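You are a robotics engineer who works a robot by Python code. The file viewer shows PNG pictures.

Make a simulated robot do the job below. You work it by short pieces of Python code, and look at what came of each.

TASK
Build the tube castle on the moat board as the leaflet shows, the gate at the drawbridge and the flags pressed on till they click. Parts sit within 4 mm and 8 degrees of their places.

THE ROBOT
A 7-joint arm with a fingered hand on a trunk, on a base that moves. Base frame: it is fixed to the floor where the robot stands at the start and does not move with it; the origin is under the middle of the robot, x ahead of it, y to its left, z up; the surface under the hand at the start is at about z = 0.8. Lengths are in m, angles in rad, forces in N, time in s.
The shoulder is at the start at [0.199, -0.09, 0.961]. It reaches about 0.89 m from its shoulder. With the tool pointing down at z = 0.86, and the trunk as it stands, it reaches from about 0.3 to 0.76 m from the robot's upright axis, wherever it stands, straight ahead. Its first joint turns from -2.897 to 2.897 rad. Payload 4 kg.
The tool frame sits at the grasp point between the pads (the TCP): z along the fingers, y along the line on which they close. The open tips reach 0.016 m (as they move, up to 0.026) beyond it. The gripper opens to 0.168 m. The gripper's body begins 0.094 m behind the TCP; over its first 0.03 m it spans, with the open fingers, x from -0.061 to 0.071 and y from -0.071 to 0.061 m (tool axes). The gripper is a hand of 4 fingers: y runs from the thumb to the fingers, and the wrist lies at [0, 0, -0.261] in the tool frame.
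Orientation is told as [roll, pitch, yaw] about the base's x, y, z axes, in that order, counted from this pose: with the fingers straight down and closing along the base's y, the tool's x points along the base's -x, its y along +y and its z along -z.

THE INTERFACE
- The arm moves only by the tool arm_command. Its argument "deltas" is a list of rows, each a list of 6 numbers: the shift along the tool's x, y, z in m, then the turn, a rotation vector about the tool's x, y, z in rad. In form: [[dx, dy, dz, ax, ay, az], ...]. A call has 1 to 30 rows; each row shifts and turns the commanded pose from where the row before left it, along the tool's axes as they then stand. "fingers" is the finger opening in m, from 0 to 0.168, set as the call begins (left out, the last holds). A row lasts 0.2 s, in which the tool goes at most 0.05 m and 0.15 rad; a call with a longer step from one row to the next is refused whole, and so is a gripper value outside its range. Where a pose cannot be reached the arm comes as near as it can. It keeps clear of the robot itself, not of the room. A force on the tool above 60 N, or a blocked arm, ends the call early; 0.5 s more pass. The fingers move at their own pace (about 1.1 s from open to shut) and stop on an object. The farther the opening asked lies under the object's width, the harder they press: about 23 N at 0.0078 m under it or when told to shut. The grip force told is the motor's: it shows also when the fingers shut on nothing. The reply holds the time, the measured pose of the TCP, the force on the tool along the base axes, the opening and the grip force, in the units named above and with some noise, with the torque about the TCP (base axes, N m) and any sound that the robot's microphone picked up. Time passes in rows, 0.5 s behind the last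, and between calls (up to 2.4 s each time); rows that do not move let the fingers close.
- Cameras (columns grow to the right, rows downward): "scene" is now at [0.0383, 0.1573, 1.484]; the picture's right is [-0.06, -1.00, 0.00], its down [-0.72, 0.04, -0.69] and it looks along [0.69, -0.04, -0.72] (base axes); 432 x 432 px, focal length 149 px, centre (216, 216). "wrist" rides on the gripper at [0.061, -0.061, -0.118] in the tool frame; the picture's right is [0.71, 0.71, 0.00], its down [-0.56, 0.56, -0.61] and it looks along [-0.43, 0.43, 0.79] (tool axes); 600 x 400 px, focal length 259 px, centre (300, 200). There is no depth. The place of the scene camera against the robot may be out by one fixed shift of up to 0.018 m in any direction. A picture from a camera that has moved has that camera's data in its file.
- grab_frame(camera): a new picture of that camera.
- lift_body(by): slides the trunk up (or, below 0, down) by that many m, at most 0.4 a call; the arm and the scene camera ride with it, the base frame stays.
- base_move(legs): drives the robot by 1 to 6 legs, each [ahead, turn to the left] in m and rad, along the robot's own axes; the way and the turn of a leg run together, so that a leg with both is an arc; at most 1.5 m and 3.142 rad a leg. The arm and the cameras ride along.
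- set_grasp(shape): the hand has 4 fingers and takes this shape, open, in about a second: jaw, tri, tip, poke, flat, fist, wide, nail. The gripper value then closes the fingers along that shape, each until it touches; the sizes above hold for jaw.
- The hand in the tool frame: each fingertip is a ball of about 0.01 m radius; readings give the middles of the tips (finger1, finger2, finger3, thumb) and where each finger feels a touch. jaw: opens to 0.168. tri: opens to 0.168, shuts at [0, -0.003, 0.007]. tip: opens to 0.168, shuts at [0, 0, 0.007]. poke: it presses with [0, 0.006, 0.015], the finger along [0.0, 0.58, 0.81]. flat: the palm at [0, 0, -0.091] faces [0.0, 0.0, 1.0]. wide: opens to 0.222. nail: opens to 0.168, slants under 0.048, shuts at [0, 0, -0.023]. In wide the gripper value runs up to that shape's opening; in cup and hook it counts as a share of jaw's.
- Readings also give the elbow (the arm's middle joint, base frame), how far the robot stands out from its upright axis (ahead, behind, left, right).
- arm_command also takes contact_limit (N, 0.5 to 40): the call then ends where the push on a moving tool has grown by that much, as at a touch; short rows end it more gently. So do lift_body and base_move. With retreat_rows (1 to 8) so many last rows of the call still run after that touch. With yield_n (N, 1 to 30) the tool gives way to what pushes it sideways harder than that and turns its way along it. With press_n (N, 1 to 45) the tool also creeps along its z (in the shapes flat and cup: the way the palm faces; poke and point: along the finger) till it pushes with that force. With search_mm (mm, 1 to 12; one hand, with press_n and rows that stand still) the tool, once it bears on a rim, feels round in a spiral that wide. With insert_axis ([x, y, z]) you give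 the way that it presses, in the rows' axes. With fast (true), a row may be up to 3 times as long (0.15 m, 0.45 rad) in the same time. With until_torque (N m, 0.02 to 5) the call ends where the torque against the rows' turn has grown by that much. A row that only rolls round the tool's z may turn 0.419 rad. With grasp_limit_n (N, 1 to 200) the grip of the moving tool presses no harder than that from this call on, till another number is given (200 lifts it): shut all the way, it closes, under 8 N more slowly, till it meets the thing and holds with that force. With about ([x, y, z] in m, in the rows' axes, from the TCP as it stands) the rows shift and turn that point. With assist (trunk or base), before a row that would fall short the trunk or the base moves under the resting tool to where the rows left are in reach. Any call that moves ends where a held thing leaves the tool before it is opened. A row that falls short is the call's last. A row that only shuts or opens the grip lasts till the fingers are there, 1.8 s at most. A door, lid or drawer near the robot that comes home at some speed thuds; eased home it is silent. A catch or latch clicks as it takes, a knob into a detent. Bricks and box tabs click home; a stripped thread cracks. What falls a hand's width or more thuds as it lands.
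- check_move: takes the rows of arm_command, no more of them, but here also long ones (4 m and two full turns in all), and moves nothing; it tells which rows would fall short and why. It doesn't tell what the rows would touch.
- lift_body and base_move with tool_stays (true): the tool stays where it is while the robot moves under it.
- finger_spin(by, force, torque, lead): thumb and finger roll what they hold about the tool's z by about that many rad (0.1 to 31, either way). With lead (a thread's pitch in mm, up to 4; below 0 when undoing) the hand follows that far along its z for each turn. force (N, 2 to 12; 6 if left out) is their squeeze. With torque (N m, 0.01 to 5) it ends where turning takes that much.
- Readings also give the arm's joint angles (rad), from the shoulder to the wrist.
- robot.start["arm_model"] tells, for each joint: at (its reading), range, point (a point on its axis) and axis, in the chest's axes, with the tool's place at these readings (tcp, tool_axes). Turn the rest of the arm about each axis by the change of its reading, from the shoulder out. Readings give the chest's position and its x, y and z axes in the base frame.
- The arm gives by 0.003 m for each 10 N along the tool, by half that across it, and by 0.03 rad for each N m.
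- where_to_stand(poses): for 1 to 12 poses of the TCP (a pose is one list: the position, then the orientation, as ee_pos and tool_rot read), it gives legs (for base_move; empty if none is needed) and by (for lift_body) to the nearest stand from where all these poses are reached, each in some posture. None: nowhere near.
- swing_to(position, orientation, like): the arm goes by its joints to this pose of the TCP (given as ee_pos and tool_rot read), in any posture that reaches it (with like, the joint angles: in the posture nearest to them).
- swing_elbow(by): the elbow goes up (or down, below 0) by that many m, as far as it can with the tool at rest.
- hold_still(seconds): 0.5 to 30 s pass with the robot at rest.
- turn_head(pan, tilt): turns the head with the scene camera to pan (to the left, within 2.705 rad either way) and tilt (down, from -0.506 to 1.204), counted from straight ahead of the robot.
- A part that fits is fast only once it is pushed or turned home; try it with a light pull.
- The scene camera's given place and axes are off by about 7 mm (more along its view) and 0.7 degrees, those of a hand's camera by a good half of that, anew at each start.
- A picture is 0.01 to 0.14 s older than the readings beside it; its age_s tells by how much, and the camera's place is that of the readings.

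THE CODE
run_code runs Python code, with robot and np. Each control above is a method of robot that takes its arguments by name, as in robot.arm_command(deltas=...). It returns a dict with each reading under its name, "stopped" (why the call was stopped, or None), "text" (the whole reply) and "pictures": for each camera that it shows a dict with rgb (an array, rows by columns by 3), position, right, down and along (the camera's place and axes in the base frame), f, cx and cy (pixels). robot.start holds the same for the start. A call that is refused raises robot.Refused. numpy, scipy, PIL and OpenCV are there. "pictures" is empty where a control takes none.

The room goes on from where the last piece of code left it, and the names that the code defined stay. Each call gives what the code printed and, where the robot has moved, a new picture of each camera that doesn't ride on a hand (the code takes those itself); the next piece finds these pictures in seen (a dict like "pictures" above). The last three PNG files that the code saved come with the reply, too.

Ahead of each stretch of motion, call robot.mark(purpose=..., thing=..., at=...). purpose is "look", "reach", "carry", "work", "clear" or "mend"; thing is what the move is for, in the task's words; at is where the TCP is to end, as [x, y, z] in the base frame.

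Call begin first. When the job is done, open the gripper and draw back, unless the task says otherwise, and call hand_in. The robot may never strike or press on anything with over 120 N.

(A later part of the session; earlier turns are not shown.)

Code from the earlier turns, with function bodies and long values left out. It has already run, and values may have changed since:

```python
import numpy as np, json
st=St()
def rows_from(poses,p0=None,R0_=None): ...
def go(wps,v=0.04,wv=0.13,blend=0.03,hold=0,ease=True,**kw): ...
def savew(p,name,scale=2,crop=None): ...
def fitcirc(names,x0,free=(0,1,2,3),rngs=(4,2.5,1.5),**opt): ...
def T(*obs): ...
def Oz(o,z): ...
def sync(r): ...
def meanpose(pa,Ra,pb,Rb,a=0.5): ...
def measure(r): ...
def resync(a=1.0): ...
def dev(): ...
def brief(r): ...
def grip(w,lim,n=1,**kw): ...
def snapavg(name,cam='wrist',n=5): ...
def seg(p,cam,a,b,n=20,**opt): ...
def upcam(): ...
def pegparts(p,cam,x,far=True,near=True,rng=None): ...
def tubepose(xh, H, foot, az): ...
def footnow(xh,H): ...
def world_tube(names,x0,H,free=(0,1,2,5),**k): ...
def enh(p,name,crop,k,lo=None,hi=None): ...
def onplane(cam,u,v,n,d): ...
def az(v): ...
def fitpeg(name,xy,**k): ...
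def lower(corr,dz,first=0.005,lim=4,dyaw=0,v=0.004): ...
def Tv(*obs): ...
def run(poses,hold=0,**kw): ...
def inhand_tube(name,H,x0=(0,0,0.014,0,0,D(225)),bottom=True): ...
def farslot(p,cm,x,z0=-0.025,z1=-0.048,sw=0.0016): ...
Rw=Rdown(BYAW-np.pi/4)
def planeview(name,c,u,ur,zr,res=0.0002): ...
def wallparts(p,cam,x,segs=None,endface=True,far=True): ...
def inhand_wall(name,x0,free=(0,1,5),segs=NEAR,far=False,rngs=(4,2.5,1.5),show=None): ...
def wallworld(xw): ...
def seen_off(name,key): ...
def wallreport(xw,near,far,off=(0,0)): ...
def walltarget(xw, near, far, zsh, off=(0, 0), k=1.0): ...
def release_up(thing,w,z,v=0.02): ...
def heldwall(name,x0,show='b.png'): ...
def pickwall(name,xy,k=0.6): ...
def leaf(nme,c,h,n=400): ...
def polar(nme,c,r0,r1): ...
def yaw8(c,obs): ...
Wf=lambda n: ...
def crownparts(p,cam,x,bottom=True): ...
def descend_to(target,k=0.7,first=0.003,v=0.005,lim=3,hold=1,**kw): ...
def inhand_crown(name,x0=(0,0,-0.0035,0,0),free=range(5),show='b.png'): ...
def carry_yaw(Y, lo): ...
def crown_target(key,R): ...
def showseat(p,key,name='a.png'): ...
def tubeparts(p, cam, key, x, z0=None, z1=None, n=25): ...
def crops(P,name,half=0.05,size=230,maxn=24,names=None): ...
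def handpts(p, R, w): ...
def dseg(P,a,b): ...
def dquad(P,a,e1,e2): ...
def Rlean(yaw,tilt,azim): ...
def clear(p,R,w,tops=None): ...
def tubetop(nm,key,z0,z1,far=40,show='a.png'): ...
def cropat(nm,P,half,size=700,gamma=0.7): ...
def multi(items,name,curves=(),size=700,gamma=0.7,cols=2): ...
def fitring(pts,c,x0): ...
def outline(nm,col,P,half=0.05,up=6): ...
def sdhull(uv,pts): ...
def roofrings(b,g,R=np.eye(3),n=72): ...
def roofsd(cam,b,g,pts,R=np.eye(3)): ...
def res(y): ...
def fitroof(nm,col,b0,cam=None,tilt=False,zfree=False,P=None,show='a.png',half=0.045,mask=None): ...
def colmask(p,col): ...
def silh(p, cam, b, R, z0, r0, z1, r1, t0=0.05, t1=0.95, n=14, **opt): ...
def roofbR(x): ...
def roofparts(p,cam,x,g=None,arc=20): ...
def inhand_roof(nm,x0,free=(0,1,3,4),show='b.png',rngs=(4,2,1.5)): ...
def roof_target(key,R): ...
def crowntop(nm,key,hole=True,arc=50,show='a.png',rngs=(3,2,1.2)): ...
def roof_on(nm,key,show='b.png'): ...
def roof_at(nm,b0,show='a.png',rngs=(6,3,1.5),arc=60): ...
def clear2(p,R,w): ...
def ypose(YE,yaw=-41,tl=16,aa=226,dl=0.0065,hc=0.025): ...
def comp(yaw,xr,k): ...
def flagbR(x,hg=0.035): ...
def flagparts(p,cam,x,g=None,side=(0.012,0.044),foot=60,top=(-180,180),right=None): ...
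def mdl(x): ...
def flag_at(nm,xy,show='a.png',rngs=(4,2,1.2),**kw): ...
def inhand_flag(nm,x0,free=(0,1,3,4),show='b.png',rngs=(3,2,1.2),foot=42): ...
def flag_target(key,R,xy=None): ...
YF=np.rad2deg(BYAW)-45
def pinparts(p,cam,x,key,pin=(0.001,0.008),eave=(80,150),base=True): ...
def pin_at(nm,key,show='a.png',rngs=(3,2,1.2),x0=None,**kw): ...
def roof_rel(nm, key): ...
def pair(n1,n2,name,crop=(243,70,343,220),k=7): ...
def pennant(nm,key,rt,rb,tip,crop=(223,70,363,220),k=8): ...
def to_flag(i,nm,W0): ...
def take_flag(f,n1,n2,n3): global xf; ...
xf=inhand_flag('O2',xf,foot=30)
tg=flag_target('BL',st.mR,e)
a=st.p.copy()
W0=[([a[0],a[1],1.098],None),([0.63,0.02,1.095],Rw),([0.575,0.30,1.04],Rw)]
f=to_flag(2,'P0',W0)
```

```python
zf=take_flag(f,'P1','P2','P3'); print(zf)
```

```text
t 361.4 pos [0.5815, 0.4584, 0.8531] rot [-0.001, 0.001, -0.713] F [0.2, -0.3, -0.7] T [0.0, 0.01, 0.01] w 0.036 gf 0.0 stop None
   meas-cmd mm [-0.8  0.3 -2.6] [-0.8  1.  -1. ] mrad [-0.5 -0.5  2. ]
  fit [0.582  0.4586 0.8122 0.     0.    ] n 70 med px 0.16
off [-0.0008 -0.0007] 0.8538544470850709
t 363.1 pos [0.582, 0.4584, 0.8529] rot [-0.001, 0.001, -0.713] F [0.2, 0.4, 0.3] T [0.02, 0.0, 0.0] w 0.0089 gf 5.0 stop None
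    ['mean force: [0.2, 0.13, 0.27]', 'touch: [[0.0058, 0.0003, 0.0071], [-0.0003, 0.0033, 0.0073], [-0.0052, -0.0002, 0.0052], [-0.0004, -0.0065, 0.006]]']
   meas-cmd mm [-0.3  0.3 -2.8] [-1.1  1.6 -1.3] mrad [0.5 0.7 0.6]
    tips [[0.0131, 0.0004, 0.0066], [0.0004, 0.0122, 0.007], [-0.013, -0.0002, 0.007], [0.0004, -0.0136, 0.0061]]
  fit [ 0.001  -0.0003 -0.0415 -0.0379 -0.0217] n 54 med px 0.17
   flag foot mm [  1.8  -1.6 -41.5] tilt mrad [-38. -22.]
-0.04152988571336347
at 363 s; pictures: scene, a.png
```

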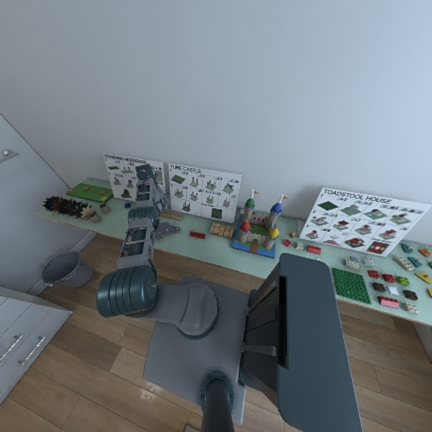

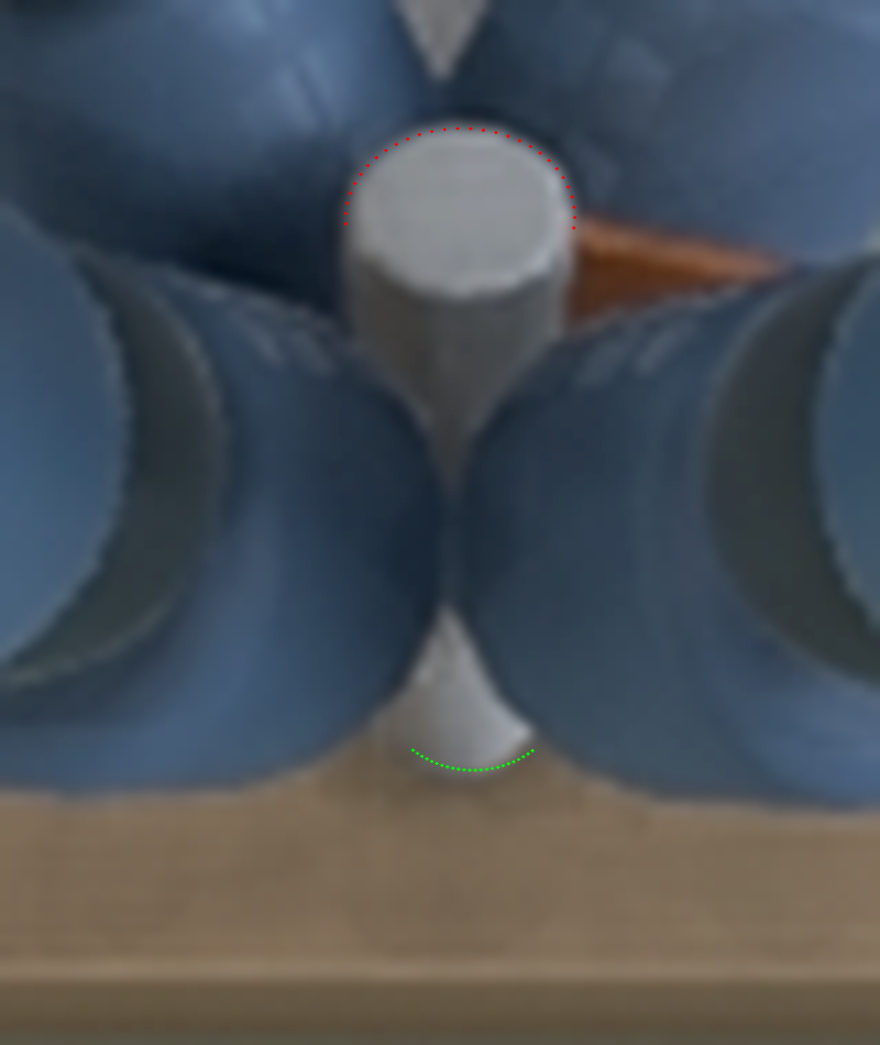

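```python
robot.mark(purpose='carry',thing='third flag',at=[0.5635,-0.212,1.021])
r=go([(st.p+[0,0,0.016],None)],v=0.005,blend=0,ease=False,contact_limit=6,fingers=0.0,grasp_limit_n=14)
p=snapavg('P4'); xf[2]=zf+0.0013; xf=inhand_flag('P4',xf); savew(p,'c.png',2.5)
```

```text
t 364.3 pos [0.5816, 0.4598, 0.8707] rot [-0.001, 0.001, -0.711] F [0.4, -0.1, 0.3] T [-0.01, 0.04, -0.02] w 0.0078 gf 9.7 stop None
    ['touch: [[0.0058, -0.0001, 0.0061], [-0.0007, 0.0036, 0.0076], [-0.0048, 0.0003, 0.0057], [-0.0001, -0.0067, 0.0059]]']
   meas-cmd mm [-0.7  1.7 -1. ] [-0.4  3.8 -2.7] mrad [ 0.1 -0.1  2.5]
  fit [ 0.0002 -0.0005 -0.0402 -0.0156 -0.0124] n 54 med px 0.1
   flag foot mm [  0.6  -1.1 -40.2] tilt mrad [-16. -12.]
at 364 s; pictures: scene, b.png, c.png
```

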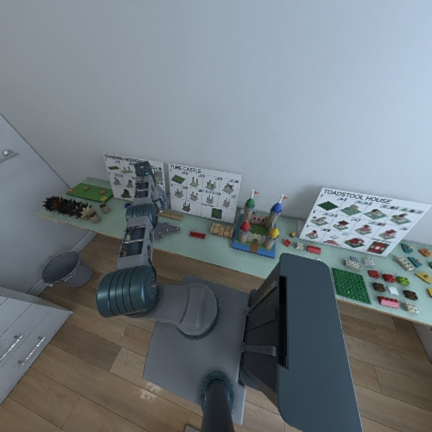

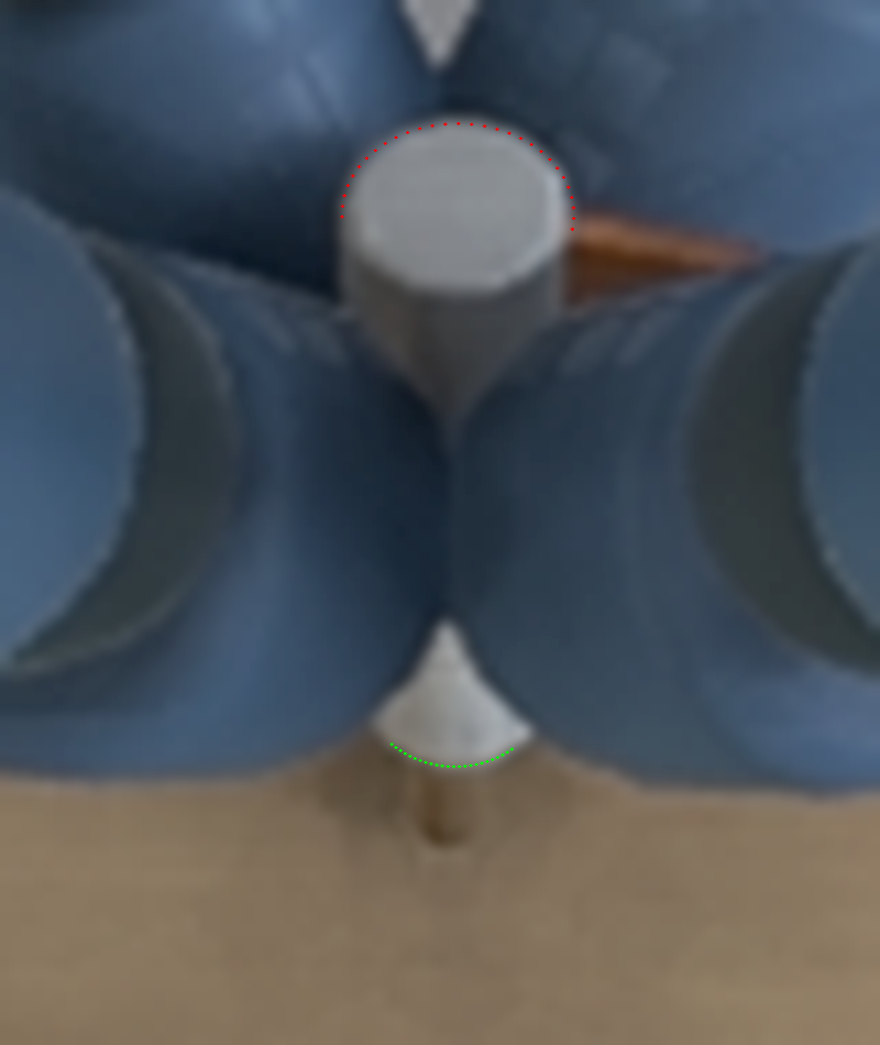

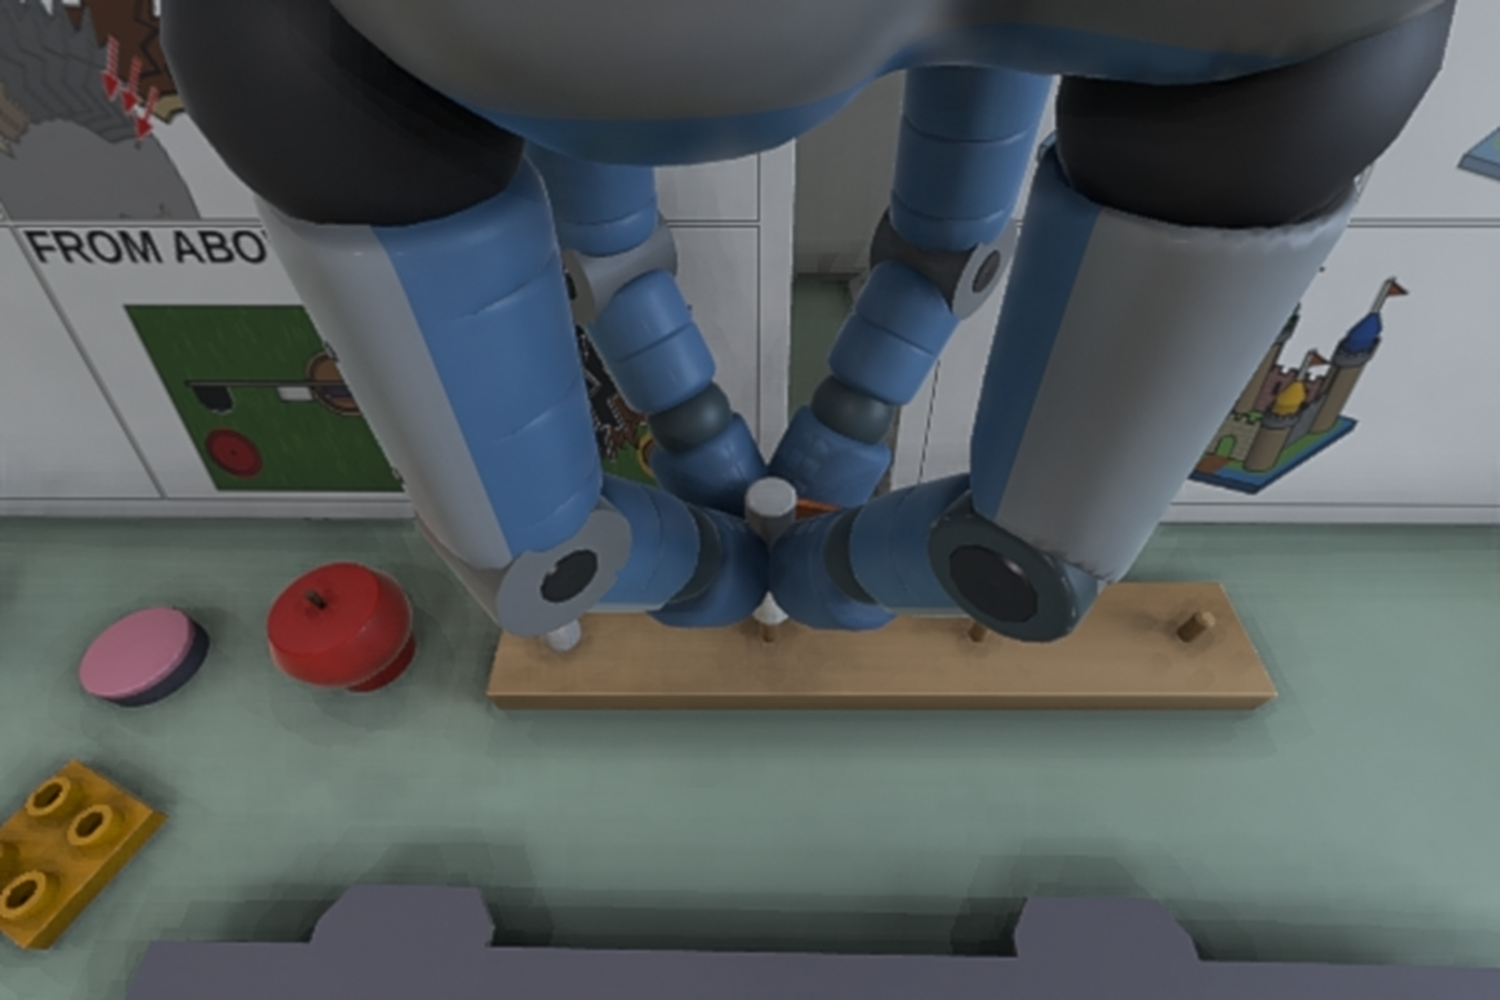

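```python
Rf=comp(YF,xf,1.0); tg=flag_target('FR',Rf); print(tg)
a=st.p.copy()
W=[(a+[-0.005,0,0.08],None),([0.56,0.17,1.05],Rf),([0.558,-0.03,1.068],Rf),([tg[0],tg[1],1.066],Rf),([tg[0],tg[1],tg[2]+0.024],Rf)]
t=robot.check_move(deltas=rows_from([(np.asarray(q,float),st.R if R_ is None else R_) for q,R_ in W]))['text']; print(t)
assert 'every row' in t
robot.mark(purpose='carry',thing='third flag',at=[float(v) for v in tg])
r=go(W,v=0.042,blend=0.02,hold=3)
p=snapavg('Q1'); savew(p,'c.png',2.5)
xf=inhand_flag('Q1',xf); e=pin_at('Q1','FR'); d=flag_target('FR',st.mR,e)-st.mp; print(d*1000)
```

```text
[ 0.564  -0.2112  1.0213]
every row is in reach
fingertips at the last pose, as now bent (base frame): [[0.554, -0.202, 1.038], [0.571, -0.202, 1.038], [0.573, -0.218, 1.039], [0.556, -0.22, 1.039]]
t 369.4 pos [0.5682, -0.2105, 1.0462] rot [0.016, 0.011, -0.711] F [-0.4, 0.2, 0.3] T [0.01, -0.02, 0.01] w 0.008 gf 10.3 stop None
    ['mean force: [0.02, -0.16, -0.43]', 'touch: [[0.005, -0.0021, 0.0056], [-0.0007, 0.0036, 0.0068], [-0.0051, -0.0004, 0.0053], [0.0008, -0.0076, 0.0058]]']
   meas-cmd mm [4.2 0.7 0.9] [5.  0.8 1.6] mrad [-0.8 -1.2  3.3]
  fit [ 0.0006 -0.0005 -0.0402 -0.0255  0.0002] n 54 med px 0.1
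   flag foot mm [  0.6  -1.4 -40.2] tilt mrad [-25.   0.]
  fit [ 0.5651 -0.2122] n 61 med px 0.24
   pin seen-known [ 1.3 -0.6]
[ -3.1077  -1.0363 -25.262 ]
at 369 s; pictures: scene, c.png, b.png, a.png
```

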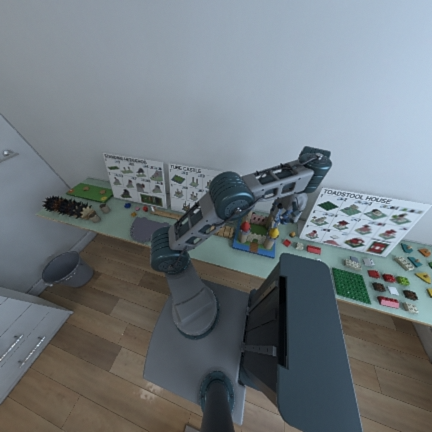

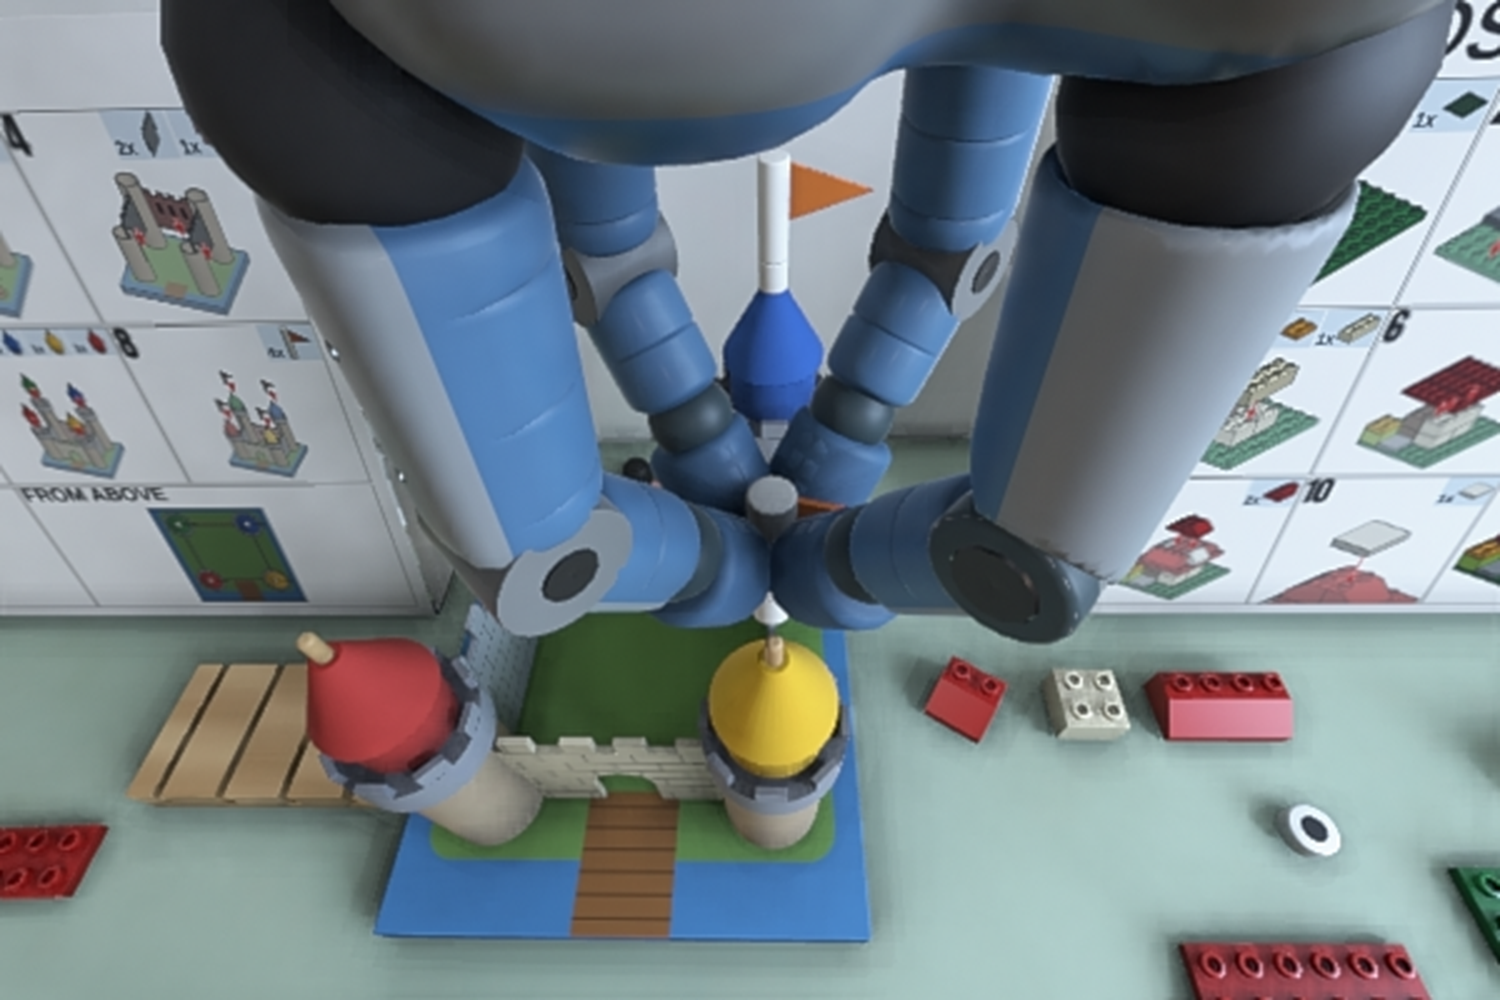

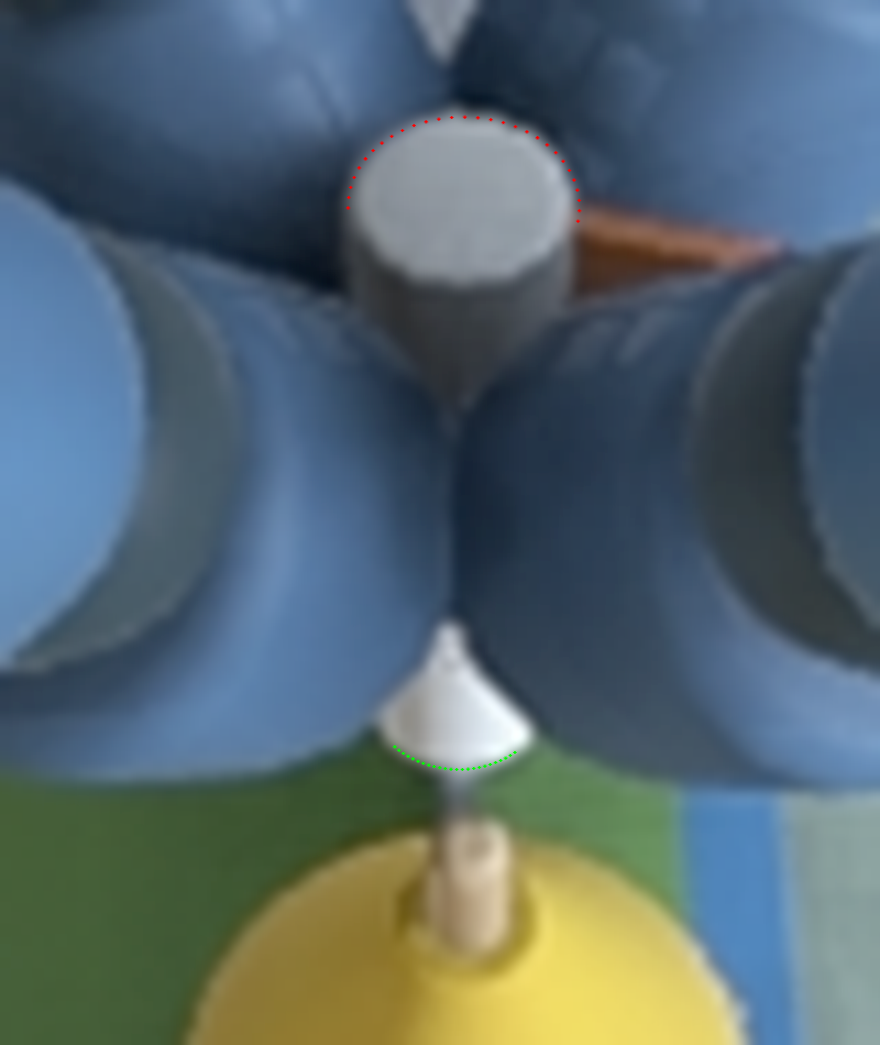

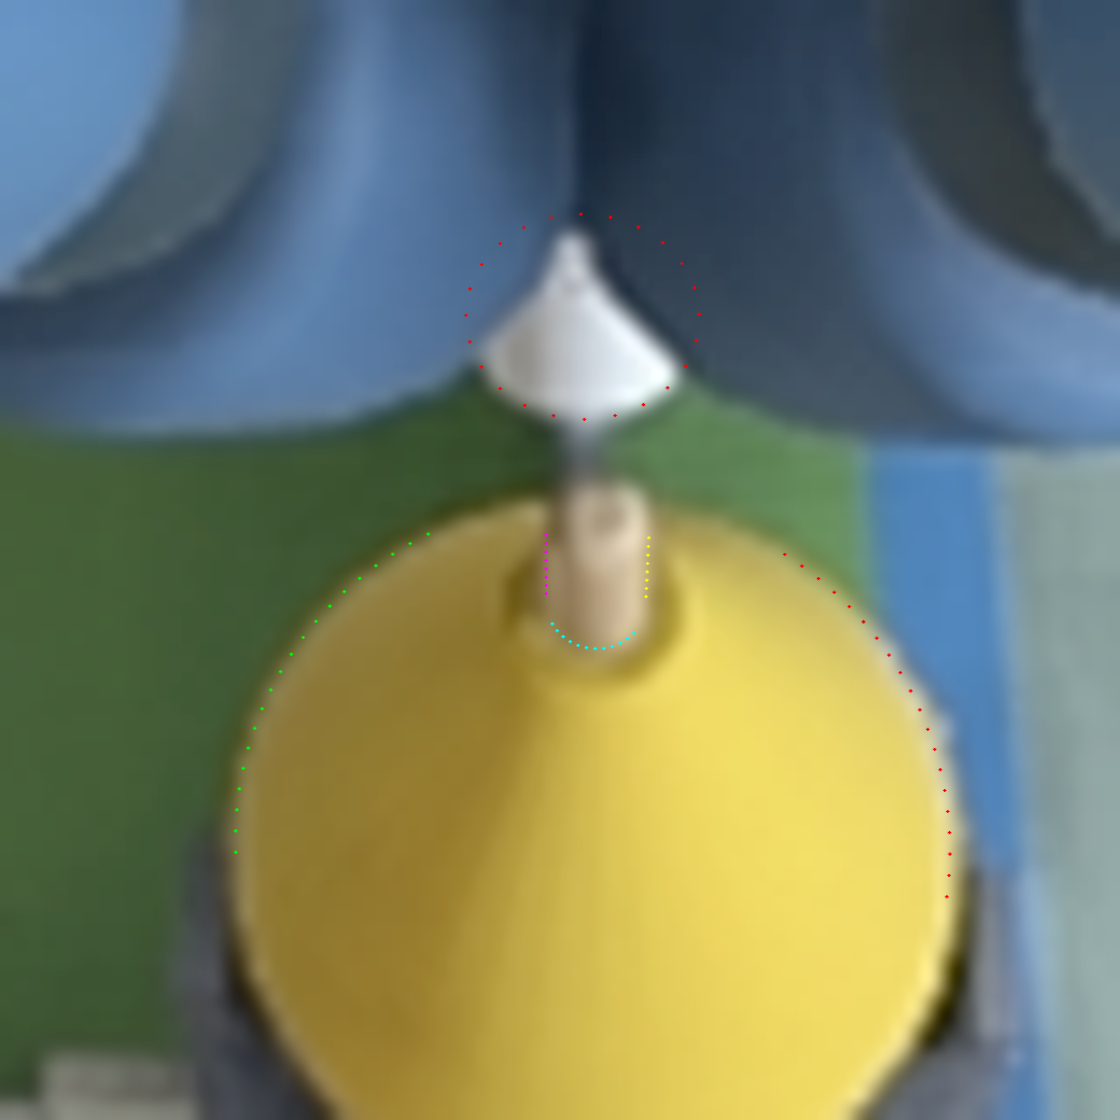

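```python
r=go([(st.p+[d[0],0.8*d[1],-0.0095],None)],v=0.004,blend=0,ease=False,contact_limit=3,hold=1)
p=snapavg('Q2'); xf=inhand_flag('Q2',xf,foot=36); e=pin_at('Q2','FR',pin=(0.001,0.005),eave=(80,125),x0=e); d=flag_target('FR',st.mR,e)-st.mp; print(d*1000)
```

```text
t 370.7 pos [0.5645, -0.2117, 1.0354] rot [0.016, 0.011, -0.711] F [-0.5, 0.1, -0.2] T [-0.03, 0.02, 0.0] w 0.0079 gf 9.9 stop None
    ['touch: [[0.0055, -0.0011, 0.0063], [-0.0002, 0.0041, 0.0073], [-0.0065, -0.0005, 0.0056], [-0.0004, -0.0068, 0.0062]]']
   meas-cmd mm [ 3.6  0.3 -0.4] [1.7 1.5 1. ] mrad [-0.5 -2.5  3.1]
  fit [ 0.0006 -0.0005 -0.0402 -0.0223  0.0037] n 54 med px 0.11
   flag foot mm [  0.5  -1.3 -40.2] tilt mrad [-22.   4.]
  fit [ 0.5657 -0.2121] n 57 med px 0.19
   pin seen-known [ 1.9 -0.5]
[  2.5322  -0.5396 -14.8226]
at 371 s; pictures: scene, b.png, a.png
```

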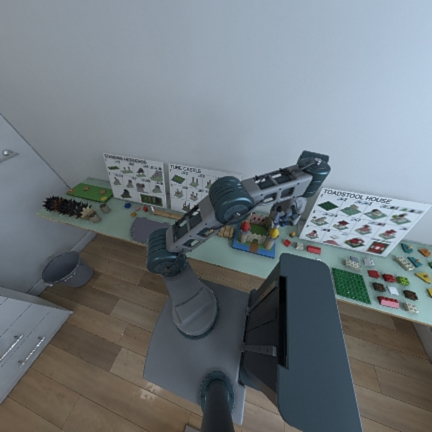

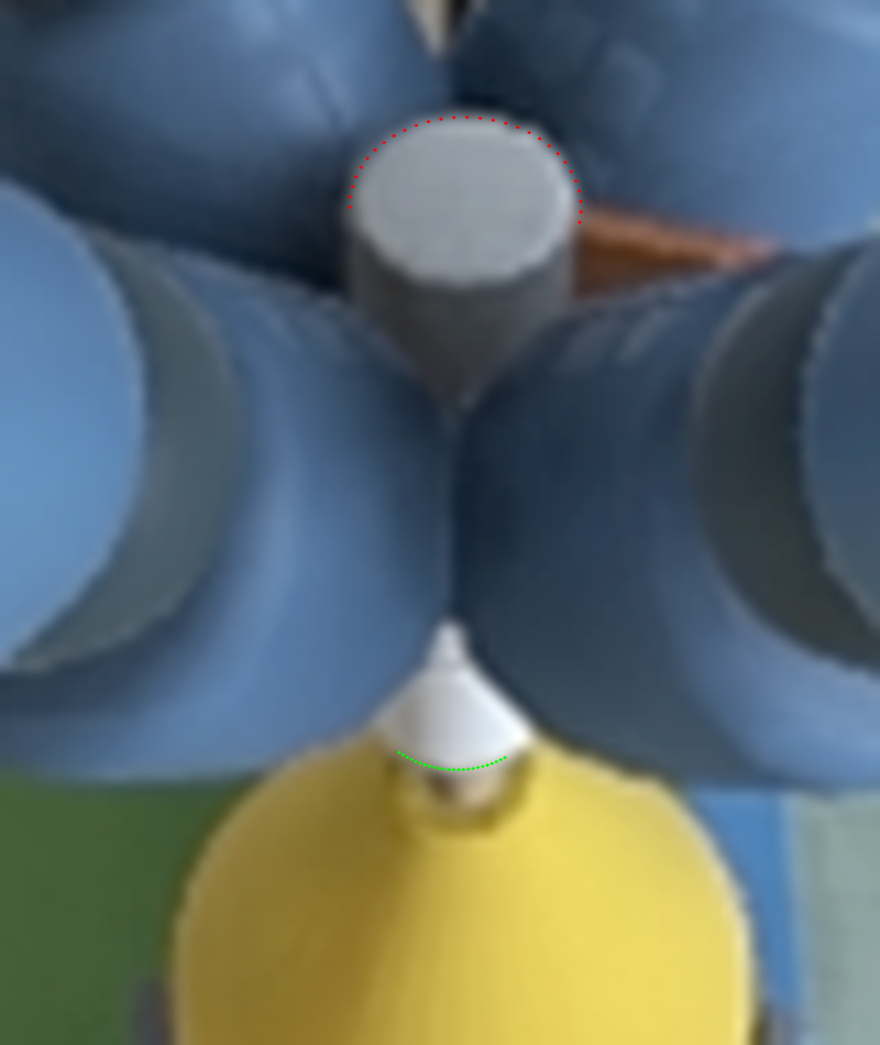

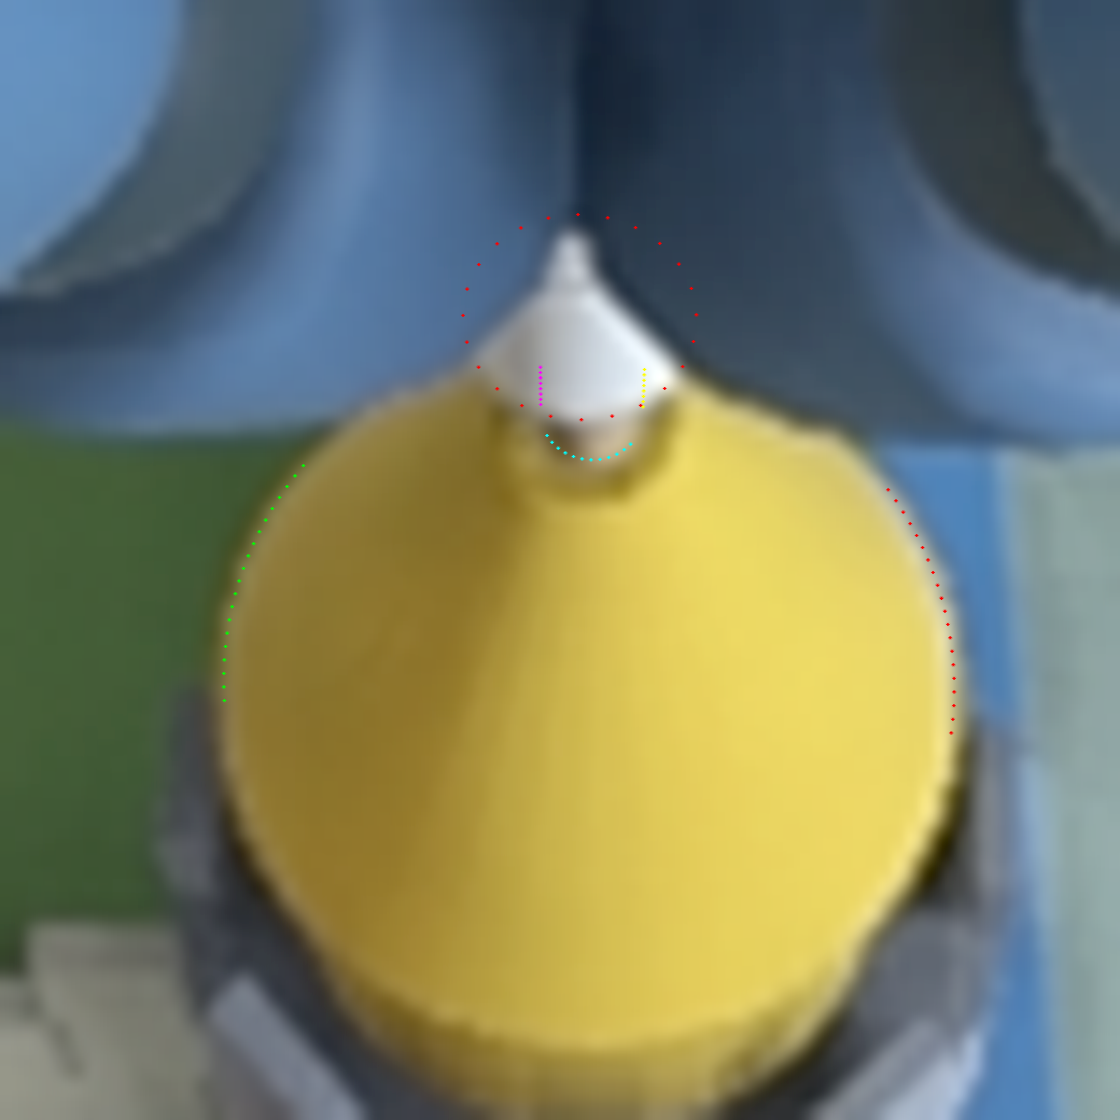

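```python
tg=flag_target('FR',st.mR,e)
robot.mark(purpose='work',thing='third flag',at=[float(v) for v in tg])
r=go([(st.p+[0.0021,-0.0004,-0.0018],None)],v=0.003,blend=0,ease=False,contact_limit=3)
p=snapavg('Q3'); e=pin_at('Q3','FR',pin=(0.0005,0.002),eave=(80,125),x0=e); d=flag_target('FR',st.mR,e)-st.mp; print(d*1000)
if np.linalg.norm(d[:2])<0.0013 and not r['stopped']:
    a=st.p.copy()
    r=go([(a+[0.6*d[0],0.6*d[1],-0.002],None),(a+[0.6*d[0],0.6*d[1],d[2]-0.003],None)],v=0.003,blend=0,ease=False,contact_limit=3)
    p=snapavg('Q4'); savew(p,'b.png',8,crop=(243,70,343,220)); print(st.mp-tg)
```

```text
t 371.4 pos [0.5648, -0.2114, 1.0337] rot [0.016, 0.011, -0.711] F [0.1, 0.0, -0.5] T [0.02, 0.01, 0.01] w 0.0078 gf 10.1 stop None
    ['touch: [[0.0048, -0.0008, 0.0059], [0.0, 0.0039, 0.0077], [-0.0063, -0.0004, 0.0061], [0.0002, -0.0073, 0.0061]]']
   meas-cmd mm [ 1.8  1.  -0.3] [3.3 1.4 0.1] mrad [-0.2 -2.4  3.4]
  fit [ 0.5651 -0.2118] n 60 med px 0.26
   pin seen-known [ 1.3 -0.2]
[ -0.1491  -0.0893 -12.6132]
t 373.2 pos [0.5642, -0.2111, 1.022] rot [0.016, 0.011, -0.711] F [0.4, -0.3, 1.0] T [-0.03, 0.01, 0.04] w 0.008 gf 13.0 stop stopped in row 6: the force on the tool changed by as much as was asked; the commanded pose now lies on the row's line, as far along as the tool got
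    ['touch: [[0.005, -0.0013, 0.0064], [-0.0003, 0.0043, 0.0072], [-0.0056, -0.0002, 0.0066], [-0.0002, -0.0077, 0.0067]]', 'heard: snap', "stopped in row 6: the force on the tool changed by as much as was asked; the commanded pose now lies on the row's line, as far along as the tool got"]
   meas-cmd mm [1.3 1.4 0.2] [ 2.4  2.2 -0.2] mrad [-0.2 -1.7  3.6]
[-0.0013  0.001   0.0005]
at 373 s; pictures: scene, a.png, b.png
```

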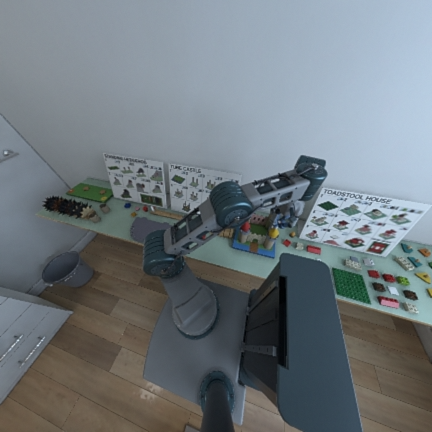

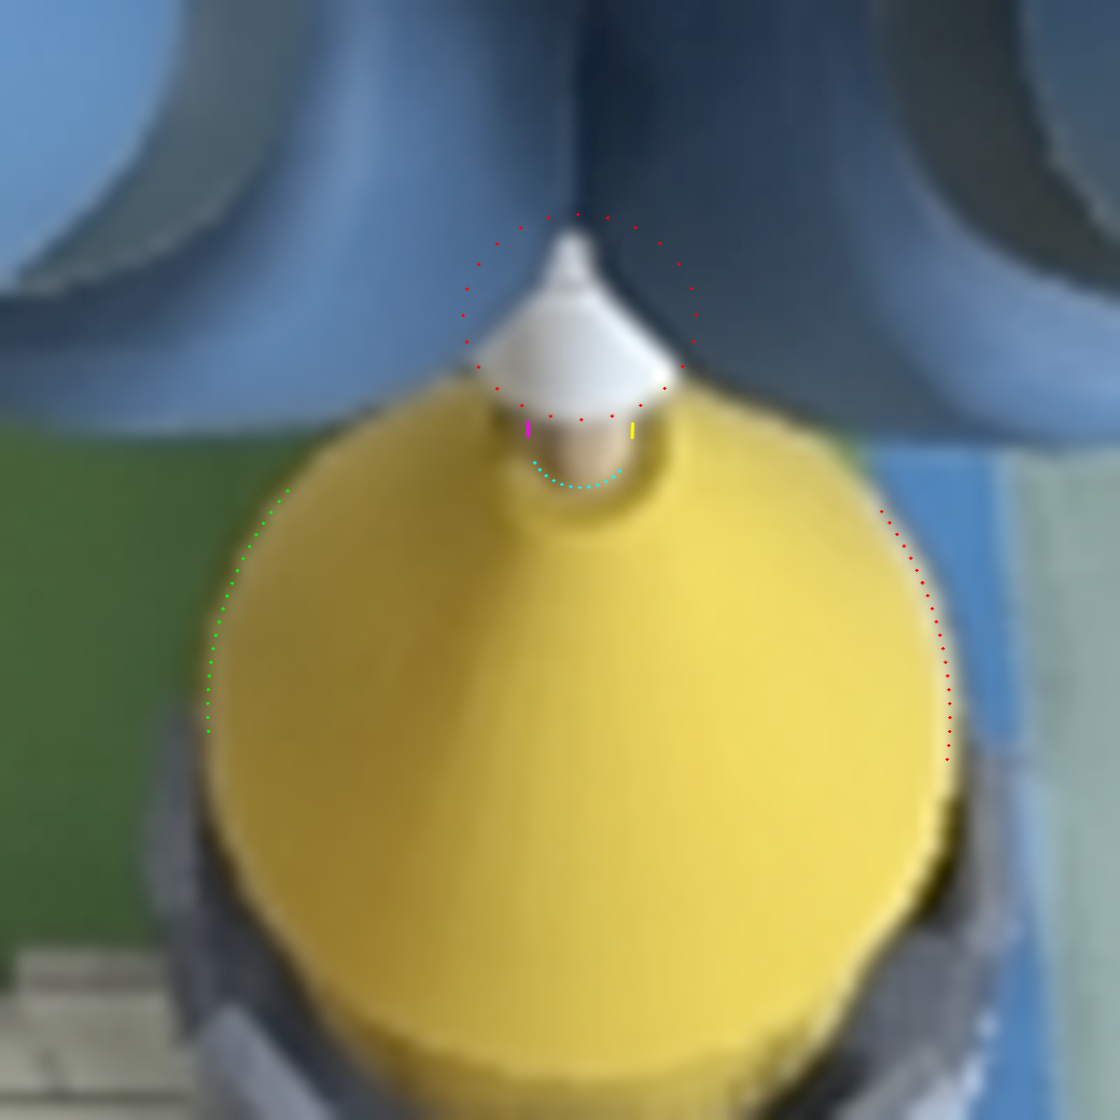

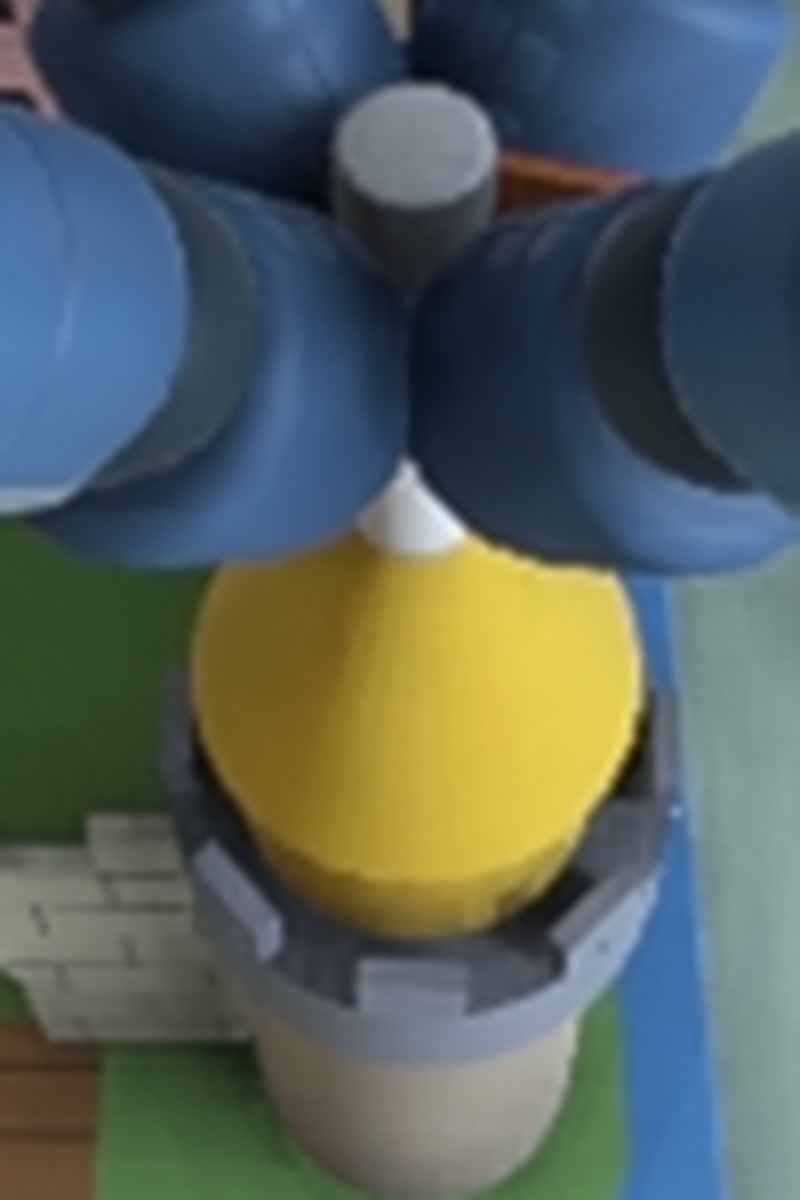

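```python
robot.mark(purpose='work',thing='third flag',at=[float(tg[0]),float(tg[1]),float(tg[2]+0.004)])
r=go([(st.p+[0.0,-0.0003,0.0045],None)],v=0.003,blend=0,ease=False,contact_limit=3)
p=snapavg('Q5'); pair('Q4','Q5','a.png'); print(st.mp-tg)
```

```text
t 374.1 pos [0.5644, -0.211, 1.0267] rot [0.016, 0.011, -0.711] F [-0.8, 0.3, -0.7] T [0.02, 0.03, 0.05] w 0.0068 gf 10.1 stop None
    ['touch: [[0.0047, -0.0008, 0.0076], [-0.0002, 0.0032, 0.0067], [-0.0046, 0.0002, 0.0059], [-0.0004, -0.0065, 0.007]]']
   meas-cmd mm [1.5 1.8 0.4] [ 1.6  2.4 -1.9] mrad [-0.8 -1.6  2.8]
[-0.0016  0.0009  0.0042]
at 374 s; pictures: scene, a.png
```

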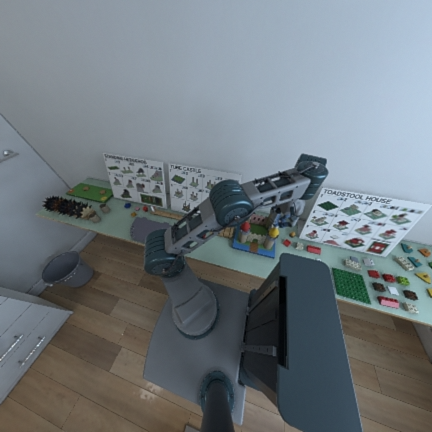

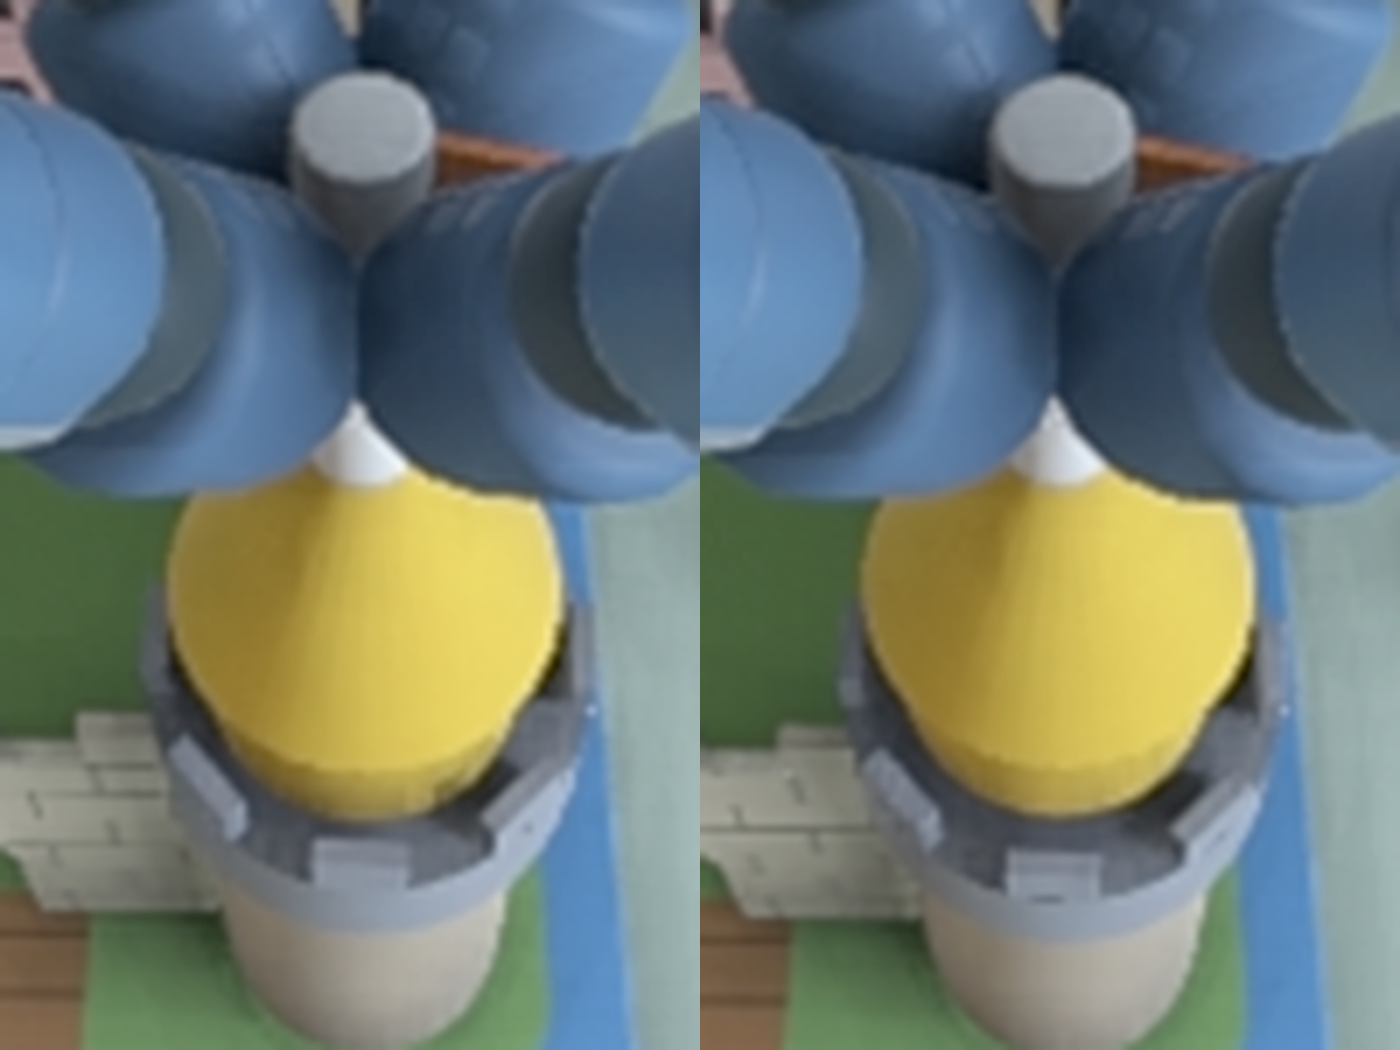

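```python
robot.mark(purpose='work',thing='third flag',at=[float(v) for v in tg])
r=go([(st.p+[0.0004,-0.0005,-0.0065],None)],v=0.003,blend=0,ease=False,contact_limit=3)
p=snapavg('Q6'); print(st.mp-tg)
pair('Q4','Q6','b.png')
if abs(st.mp[2]-tg[2])<0.0015:
    robot.mark(purpose='clear',thing='third flag',at=[float(tg[0]),float(tg[1]),1.06])
    r=run([],hold=2,fingers=0.034)
    p=snapavg('Q7'); savew(p,'a.png',8,crop=(223,70,363,220))
```

```text
t 375.6 pos [0.5646, -0.2101, 1.022] rot [0.016, 0.011, -0.711] F [-0.5, 0.2, 0.6] T [0.01, 0.01, 0.02] w 0.0073 gf 12.3 stop stopped in row 3: the force on the tool changed by as much as was asked; the commanded pose now lies on the row's line, as far along as the tool got
    ['touch: [[0.0054, 0.0002, 0.006], [0.0002, 0.0043, 0.0068], [-0.0048, -0.0001, 0.0068], [0.0002, -0.0072, 0.0058]]', "stopped in row 3: the force on the tool changed by as much as was asked; the commanded pose now lies on the row's line, as far along as the tool got"]
   meas-cmd mm [ 1.4  3.  -0. ] [ 2.2  2.4 -0.2] mrad [ 0.1 -2.4  3.2]
[-0.0011  0.0012  0.0006]
t 377.0 pos [0.5631, -0.2119, 1.0207] rot [0.016, 0.011, -0.711] F [0.2, -0.4, 0.0] T [0.02, 0.02, 0.06] w 0.0331 gf 0.0 stop None
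    ['mean force: [0.2, -0.04, 0.28]']
   meas-cmd mm [-0.1  1.2 -1.3] [ 0.9  2.1 -1.5] mrad [-0.3 -2.3  4. ]
at 377 s; pictures: scene, b.png, a.png
```

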